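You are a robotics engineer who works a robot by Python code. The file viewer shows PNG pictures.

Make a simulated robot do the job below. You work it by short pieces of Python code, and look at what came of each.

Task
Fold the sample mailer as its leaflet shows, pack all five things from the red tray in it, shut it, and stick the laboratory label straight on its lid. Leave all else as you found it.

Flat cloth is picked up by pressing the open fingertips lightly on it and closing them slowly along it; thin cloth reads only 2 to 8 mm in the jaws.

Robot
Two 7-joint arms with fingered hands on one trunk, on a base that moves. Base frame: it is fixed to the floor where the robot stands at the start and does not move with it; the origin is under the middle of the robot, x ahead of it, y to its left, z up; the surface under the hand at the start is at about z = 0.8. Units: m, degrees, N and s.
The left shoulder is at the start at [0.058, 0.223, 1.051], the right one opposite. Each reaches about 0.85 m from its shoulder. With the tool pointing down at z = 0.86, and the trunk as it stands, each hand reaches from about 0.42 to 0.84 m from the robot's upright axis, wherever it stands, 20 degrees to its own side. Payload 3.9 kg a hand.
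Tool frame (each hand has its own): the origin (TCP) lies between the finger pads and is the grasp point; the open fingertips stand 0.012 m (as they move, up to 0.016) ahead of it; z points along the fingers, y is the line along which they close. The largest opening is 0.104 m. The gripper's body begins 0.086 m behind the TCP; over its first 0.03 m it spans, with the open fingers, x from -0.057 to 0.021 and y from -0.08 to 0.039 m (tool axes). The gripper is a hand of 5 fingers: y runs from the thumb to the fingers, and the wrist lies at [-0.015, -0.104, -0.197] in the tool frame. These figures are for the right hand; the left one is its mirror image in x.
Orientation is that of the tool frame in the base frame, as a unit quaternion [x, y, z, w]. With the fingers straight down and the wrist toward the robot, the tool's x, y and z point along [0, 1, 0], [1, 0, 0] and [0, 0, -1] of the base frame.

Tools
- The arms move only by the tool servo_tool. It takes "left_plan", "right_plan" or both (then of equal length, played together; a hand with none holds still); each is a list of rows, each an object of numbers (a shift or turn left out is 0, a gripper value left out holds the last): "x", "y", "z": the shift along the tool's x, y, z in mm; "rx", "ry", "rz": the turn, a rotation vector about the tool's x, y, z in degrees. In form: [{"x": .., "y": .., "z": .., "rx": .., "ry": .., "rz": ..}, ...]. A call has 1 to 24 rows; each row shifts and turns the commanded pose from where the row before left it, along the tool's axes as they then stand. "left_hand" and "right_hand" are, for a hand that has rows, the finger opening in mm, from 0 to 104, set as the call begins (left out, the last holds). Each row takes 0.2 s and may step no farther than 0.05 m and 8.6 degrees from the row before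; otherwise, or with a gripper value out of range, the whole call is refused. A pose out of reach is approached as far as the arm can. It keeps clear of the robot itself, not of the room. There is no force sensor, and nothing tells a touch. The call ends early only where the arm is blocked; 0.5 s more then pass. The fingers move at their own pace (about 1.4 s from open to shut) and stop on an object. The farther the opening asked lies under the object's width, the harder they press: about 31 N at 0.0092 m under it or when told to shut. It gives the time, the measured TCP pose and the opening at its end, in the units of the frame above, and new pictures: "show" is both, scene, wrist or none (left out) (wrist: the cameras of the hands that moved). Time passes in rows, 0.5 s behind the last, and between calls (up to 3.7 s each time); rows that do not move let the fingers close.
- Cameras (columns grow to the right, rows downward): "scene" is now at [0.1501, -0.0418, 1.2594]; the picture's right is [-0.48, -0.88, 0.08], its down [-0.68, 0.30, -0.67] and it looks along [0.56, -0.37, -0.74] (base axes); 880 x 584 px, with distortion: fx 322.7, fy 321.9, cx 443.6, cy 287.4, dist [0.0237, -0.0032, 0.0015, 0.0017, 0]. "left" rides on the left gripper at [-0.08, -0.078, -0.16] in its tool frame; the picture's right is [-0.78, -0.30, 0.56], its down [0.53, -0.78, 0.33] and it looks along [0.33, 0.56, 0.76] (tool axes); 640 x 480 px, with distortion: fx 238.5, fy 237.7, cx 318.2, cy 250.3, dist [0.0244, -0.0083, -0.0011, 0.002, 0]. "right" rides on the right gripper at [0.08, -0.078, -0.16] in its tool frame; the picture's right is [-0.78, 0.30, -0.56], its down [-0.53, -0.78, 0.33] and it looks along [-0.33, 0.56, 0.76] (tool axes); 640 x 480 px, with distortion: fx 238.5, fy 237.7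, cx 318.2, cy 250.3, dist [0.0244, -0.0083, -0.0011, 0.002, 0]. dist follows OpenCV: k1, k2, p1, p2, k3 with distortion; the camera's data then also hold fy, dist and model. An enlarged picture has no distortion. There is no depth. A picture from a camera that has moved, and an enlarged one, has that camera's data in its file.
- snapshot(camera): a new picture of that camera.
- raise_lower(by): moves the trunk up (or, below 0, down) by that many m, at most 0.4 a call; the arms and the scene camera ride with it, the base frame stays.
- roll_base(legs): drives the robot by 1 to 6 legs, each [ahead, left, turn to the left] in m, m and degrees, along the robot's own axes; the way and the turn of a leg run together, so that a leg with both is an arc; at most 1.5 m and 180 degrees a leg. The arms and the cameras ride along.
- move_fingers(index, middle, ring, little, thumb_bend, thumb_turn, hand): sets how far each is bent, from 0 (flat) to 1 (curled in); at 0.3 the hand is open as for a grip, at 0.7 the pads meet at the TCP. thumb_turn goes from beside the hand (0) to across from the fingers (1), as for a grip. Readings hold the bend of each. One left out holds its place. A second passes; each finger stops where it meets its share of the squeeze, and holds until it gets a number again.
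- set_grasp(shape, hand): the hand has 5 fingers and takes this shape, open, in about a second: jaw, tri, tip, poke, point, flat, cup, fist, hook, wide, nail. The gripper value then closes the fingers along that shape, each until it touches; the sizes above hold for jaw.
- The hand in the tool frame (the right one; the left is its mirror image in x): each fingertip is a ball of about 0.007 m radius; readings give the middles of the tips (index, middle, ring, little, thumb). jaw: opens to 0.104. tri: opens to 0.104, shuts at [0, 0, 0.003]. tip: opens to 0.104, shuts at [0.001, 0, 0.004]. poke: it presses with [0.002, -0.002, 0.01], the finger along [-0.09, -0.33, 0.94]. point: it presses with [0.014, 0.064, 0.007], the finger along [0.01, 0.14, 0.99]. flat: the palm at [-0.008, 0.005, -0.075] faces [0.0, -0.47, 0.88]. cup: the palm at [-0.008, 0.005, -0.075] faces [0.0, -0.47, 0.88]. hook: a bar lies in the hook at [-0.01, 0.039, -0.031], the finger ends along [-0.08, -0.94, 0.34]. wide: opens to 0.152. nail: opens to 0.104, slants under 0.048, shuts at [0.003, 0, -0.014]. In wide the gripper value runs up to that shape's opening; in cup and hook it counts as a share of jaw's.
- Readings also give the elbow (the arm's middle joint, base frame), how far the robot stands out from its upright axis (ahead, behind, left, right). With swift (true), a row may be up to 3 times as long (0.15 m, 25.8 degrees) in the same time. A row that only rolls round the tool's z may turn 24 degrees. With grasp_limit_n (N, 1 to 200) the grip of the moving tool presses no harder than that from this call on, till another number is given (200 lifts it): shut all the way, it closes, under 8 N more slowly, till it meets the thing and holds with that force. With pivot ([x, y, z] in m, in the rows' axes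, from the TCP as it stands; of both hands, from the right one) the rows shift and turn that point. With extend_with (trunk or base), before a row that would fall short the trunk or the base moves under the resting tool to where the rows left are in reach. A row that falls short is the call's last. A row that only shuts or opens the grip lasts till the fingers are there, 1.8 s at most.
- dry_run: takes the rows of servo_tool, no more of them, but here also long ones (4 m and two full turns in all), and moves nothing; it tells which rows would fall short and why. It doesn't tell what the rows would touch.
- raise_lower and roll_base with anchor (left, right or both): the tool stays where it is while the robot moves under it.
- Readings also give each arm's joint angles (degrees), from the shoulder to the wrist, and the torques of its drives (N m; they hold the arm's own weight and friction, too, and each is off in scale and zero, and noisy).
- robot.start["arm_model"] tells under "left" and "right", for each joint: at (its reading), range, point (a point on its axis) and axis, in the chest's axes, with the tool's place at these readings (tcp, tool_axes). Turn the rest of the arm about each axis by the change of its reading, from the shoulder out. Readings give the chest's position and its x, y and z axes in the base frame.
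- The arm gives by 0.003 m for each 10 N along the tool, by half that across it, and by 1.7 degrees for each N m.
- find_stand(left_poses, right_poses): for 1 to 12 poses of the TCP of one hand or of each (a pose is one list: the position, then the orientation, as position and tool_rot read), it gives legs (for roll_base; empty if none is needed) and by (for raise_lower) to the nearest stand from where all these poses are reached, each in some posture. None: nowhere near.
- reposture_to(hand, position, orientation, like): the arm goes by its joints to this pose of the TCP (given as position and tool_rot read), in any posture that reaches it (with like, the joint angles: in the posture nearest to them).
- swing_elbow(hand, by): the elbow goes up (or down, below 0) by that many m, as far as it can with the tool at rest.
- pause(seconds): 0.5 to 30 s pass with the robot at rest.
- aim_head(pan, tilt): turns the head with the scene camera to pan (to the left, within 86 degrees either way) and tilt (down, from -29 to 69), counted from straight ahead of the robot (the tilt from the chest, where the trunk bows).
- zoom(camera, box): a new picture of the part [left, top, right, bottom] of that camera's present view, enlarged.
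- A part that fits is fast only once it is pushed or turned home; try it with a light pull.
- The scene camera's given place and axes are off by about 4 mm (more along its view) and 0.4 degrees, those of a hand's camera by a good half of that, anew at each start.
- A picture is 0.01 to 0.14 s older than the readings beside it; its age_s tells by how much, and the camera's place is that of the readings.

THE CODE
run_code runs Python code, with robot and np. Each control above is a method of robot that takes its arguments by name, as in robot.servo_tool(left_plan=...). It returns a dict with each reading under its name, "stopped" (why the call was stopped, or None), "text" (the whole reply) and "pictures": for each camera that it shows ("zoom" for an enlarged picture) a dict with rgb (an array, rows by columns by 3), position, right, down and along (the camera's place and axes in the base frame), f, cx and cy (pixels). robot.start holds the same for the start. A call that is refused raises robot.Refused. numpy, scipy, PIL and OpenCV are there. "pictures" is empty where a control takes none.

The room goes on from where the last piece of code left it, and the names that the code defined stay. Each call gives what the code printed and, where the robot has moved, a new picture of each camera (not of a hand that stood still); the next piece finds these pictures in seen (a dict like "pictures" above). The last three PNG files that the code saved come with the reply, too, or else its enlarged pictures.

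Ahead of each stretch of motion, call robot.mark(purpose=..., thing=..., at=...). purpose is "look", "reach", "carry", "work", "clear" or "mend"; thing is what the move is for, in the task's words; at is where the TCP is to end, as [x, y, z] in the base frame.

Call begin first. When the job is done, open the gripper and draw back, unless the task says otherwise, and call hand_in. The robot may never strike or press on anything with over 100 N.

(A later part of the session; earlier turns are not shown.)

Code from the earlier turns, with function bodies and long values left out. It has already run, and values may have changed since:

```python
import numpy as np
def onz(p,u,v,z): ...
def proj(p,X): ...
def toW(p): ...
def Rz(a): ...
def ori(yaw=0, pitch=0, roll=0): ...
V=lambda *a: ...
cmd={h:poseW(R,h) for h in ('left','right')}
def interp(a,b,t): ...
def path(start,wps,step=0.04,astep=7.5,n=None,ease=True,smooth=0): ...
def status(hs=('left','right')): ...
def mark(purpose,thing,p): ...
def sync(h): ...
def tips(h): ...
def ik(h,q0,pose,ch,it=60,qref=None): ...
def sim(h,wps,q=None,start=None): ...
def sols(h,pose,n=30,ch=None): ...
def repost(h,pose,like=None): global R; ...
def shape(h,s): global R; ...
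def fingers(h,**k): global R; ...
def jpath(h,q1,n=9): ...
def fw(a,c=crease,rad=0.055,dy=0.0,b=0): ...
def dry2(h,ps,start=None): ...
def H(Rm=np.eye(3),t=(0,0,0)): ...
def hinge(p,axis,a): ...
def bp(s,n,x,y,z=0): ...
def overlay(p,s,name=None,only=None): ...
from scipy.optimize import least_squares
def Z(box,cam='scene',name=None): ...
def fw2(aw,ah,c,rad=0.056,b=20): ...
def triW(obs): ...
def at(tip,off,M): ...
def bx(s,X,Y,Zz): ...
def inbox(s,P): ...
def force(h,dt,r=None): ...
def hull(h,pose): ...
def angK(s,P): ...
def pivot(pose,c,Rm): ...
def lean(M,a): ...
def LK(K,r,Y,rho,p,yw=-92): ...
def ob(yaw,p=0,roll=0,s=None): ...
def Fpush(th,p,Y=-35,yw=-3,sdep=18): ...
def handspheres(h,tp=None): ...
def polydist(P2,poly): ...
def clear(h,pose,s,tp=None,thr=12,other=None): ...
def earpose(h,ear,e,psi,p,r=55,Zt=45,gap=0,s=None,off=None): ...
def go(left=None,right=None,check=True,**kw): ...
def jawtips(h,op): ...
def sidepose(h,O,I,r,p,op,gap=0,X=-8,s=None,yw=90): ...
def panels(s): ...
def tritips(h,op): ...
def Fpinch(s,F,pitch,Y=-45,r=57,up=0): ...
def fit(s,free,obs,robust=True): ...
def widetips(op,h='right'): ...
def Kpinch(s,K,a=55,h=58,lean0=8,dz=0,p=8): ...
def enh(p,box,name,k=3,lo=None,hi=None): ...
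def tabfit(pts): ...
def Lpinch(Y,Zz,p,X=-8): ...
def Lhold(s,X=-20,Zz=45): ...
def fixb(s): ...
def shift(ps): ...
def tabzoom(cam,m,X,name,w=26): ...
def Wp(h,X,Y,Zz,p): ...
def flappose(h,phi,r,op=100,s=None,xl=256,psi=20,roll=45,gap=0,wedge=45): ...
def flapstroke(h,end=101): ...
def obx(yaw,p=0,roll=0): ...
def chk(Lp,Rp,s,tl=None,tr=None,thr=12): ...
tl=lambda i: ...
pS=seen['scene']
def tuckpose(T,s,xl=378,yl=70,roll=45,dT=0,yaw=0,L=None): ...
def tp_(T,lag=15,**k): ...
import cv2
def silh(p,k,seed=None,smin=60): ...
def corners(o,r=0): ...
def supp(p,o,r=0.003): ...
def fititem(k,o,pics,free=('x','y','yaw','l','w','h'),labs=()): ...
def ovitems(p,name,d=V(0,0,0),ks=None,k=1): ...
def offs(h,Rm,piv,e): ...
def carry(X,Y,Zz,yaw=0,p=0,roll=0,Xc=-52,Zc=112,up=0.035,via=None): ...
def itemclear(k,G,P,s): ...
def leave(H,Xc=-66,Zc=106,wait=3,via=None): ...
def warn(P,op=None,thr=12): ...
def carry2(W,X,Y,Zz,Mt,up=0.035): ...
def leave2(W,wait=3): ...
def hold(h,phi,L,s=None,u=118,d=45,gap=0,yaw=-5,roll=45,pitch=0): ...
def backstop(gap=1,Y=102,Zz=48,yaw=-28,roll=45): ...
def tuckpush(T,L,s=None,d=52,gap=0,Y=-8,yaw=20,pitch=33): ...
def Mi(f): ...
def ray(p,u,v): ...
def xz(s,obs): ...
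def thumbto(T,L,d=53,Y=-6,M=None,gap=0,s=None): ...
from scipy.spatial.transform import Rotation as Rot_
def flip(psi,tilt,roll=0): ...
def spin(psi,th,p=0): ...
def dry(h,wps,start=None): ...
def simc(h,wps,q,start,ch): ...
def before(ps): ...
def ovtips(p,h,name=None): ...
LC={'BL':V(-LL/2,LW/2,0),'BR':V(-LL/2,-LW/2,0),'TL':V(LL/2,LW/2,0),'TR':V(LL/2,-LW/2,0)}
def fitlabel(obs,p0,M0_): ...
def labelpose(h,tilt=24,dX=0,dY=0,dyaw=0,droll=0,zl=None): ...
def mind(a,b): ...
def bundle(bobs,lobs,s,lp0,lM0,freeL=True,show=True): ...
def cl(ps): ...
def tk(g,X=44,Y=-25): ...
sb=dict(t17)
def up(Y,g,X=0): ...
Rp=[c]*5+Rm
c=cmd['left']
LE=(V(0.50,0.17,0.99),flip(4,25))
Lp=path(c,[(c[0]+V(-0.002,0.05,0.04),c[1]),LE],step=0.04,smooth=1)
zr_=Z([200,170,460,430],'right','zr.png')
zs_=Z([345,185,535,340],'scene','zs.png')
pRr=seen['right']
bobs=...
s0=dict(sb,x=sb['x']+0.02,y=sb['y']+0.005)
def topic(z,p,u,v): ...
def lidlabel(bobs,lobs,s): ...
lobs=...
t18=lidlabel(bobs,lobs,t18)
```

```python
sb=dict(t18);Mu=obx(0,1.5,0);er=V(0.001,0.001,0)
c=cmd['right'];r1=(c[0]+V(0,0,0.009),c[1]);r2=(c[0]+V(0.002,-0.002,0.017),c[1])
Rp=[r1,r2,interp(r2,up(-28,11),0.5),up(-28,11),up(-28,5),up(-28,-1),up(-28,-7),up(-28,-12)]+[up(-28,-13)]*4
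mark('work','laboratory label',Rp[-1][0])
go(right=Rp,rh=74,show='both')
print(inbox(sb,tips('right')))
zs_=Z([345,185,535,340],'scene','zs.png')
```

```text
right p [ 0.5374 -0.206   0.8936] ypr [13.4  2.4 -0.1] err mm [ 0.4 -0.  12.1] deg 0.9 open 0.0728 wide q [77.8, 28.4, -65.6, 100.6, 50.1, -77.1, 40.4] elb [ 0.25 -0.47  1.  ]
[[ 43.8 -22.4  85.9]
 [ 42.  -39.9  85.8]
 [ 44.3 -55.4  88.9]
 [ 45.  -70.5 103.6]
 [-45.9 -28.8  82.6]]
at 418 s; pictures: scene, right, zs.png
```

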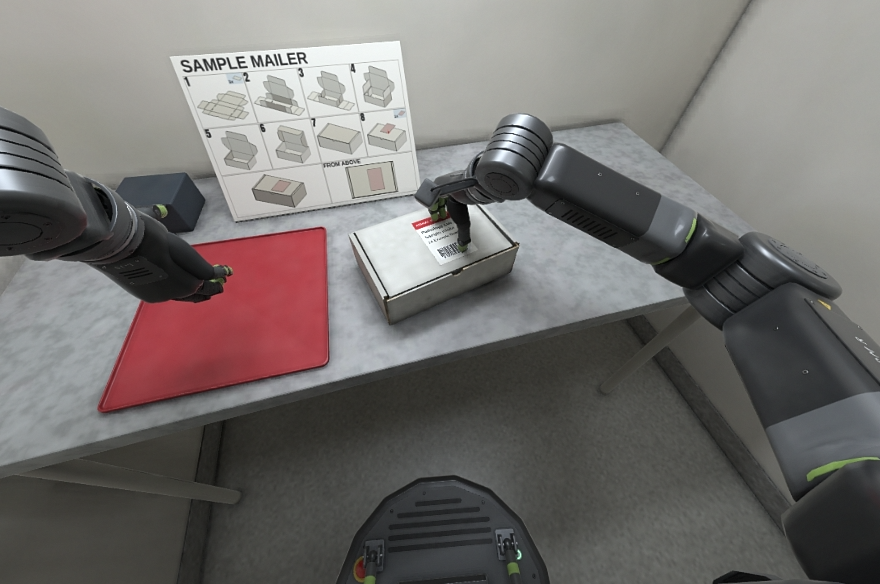

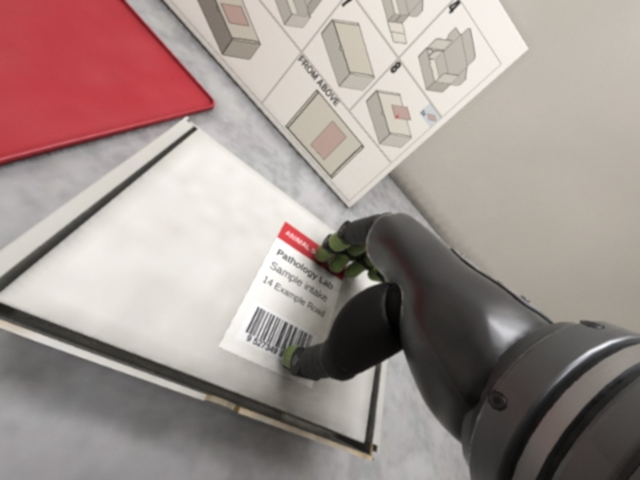

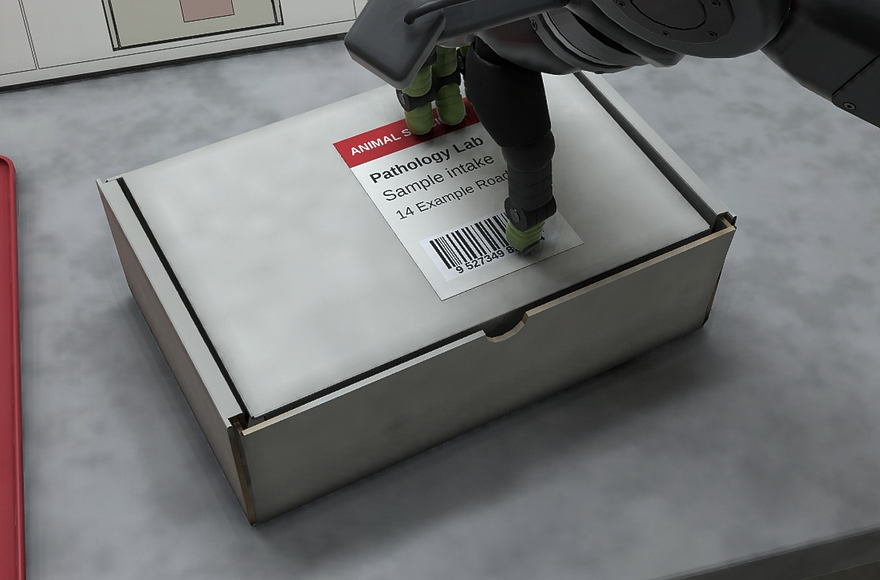

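```python
c=cmd['right'];RE=(V(0.50,-0.42,1.0),ori(5,0,20))
Rp=[(c[0]+V(0,0,0.008),c[1]),(c[0]+V(0,0,0.02),c[1])];Rp+=path(Rp[-1],[(c[0]+V(-0.003,-0.02,0.065),c[1]),RE],smooth=1)
mark('clear','sample mailer',RE[0])
go(right=Rp,show='both')
R=robot.pause(seconds=5)
zs_=Z([340,180,530,335],'scene','zs.png');zr_=Z([0,120,320,400],'right','zr.png')
```

```text
right p [ 0.5013 -0.421   1.0027] ypr [ 4.9  0.3 20.1] err mm [ 1.3 -1.   2.7] deg 0.4 open 0.0769 wide q [77.6, 53.3, -43.8, 90.0, 85.2, -79.0, 20.2] elb [ 0.15 -0.57  1.03]
at 426 s; pictures: scene, right, zs.png, zr.png
```

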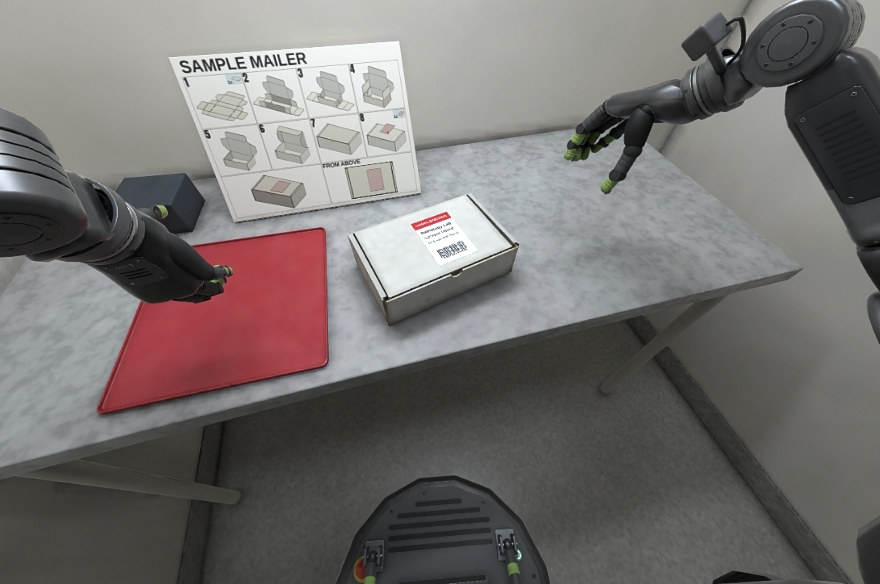

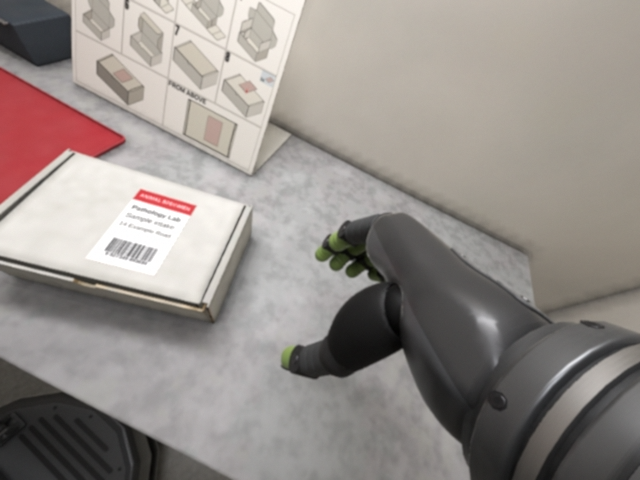

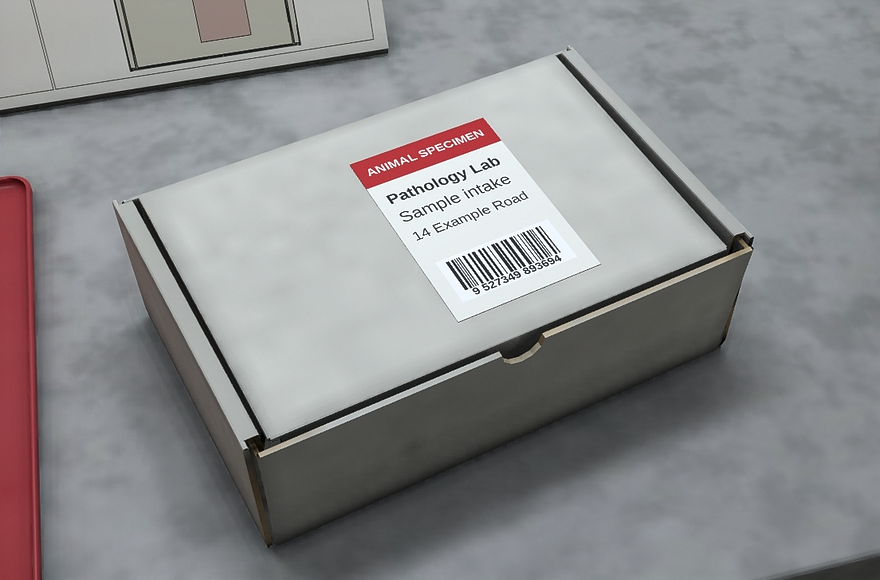

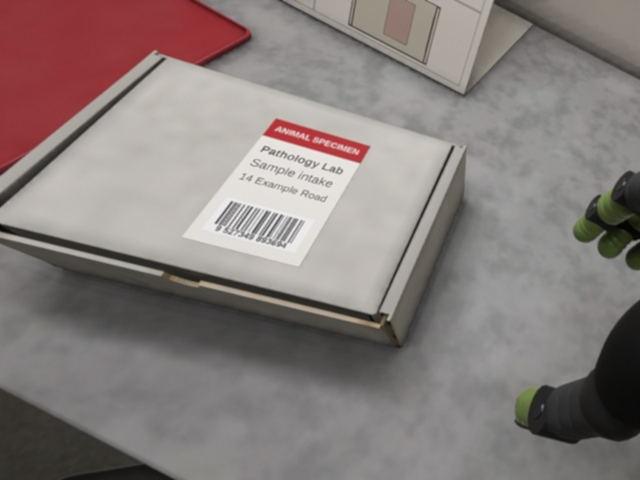

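```python
lid=np.float32([(83.3,117.5),(83.3,-117.5),(-77.8,-117.5),(-77.8,117.5)])
for nm,c4,l4 in (('scene',[(138,199),(556,55),(727,250),(270,439)],[(349,164),(483,118),(600,264),(458,322)]),('right',[(166,56),(449,143),(376,315),(-3,219)],[(276,118),(370,146),(300,267),(182,237)])):
    Hm=cv2.getPerspectiveTransform(np.float32(c4),lid);P=cv2.perspectiveTransform(np.float32([l4]),Hm)[0];d=P[0]-P[3]+P[1]-P[2]
    print(nm,P.round(1).tolist(),'centre',P.mean(0).round(1),'turn',round(float(np.degrees(np.arctan2(d[1],d[0]))),1))
ps=robot.snapshot(camera='scene')['pictures']['scene']
print('tray near right corner now',onz(toW(ps),328,365,0.81).round(3),'earlier',onz(toW(pS),328,385,0.81).round(3))
z1=Z([345,215,425,330],'scene','z1.png');z2=Z([455,185,530,290],'scene','z2.png')
```

```text
scene [[58.29999923706055, 16.700000762939453], [57.400001525878906, -58.70000076293945], [-57.29999923706055, -59.099998474121094], [-57.70000076293945, 16.799999237060547]] centre [  0.2 -21.1] turn 0.1
right [[55.79999923706055, 16.5], [55.900001525878906, -59.29999923706055], [-58.70000076293945, -57.29999923706055], [-59.20000076293945, 19.799999237060547]] centre [ -1.5 -20.1] turn -1.3
tray near right corner now [0.38  0.032 0.81 ] earlier [0.384 0.031 0.81 ]
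at 426 s; pictures: z1.png, z2.png
```

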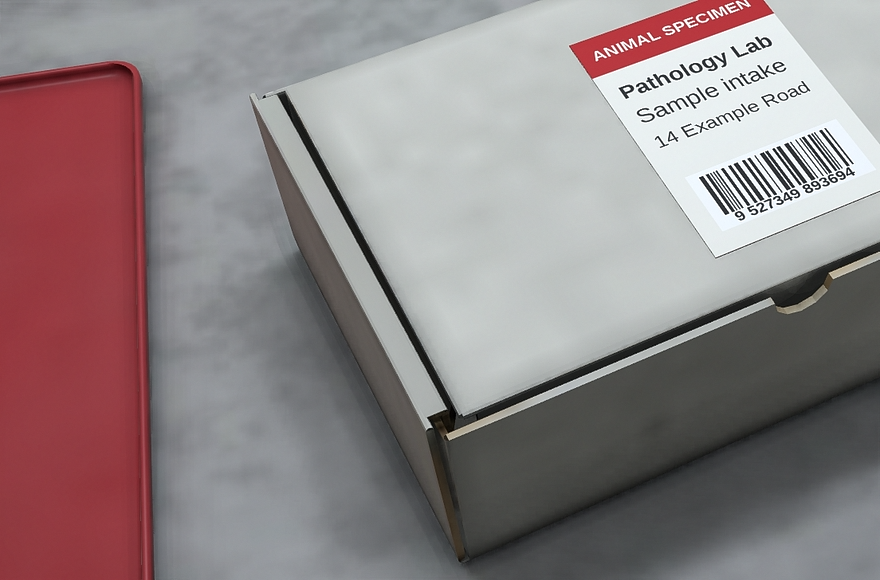

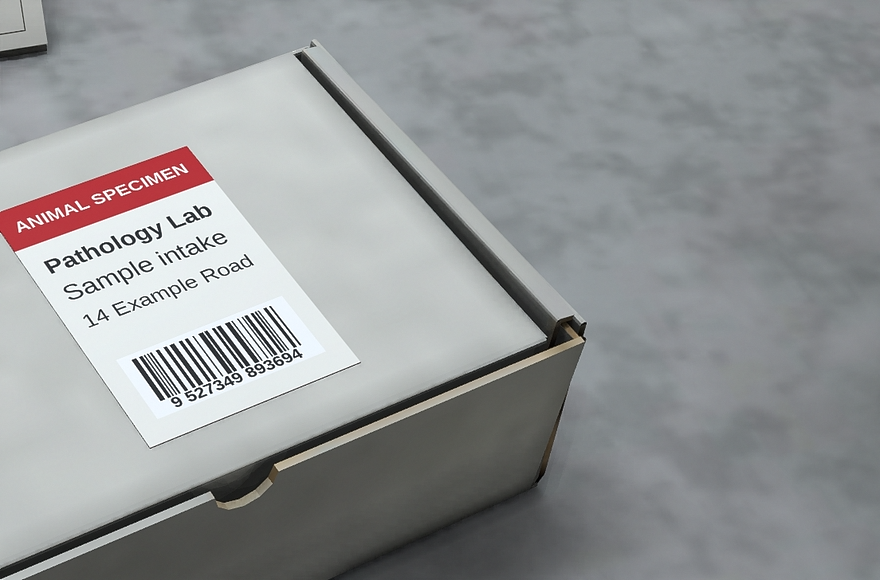

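Request:
hand_in()

```text
Handed in.
```

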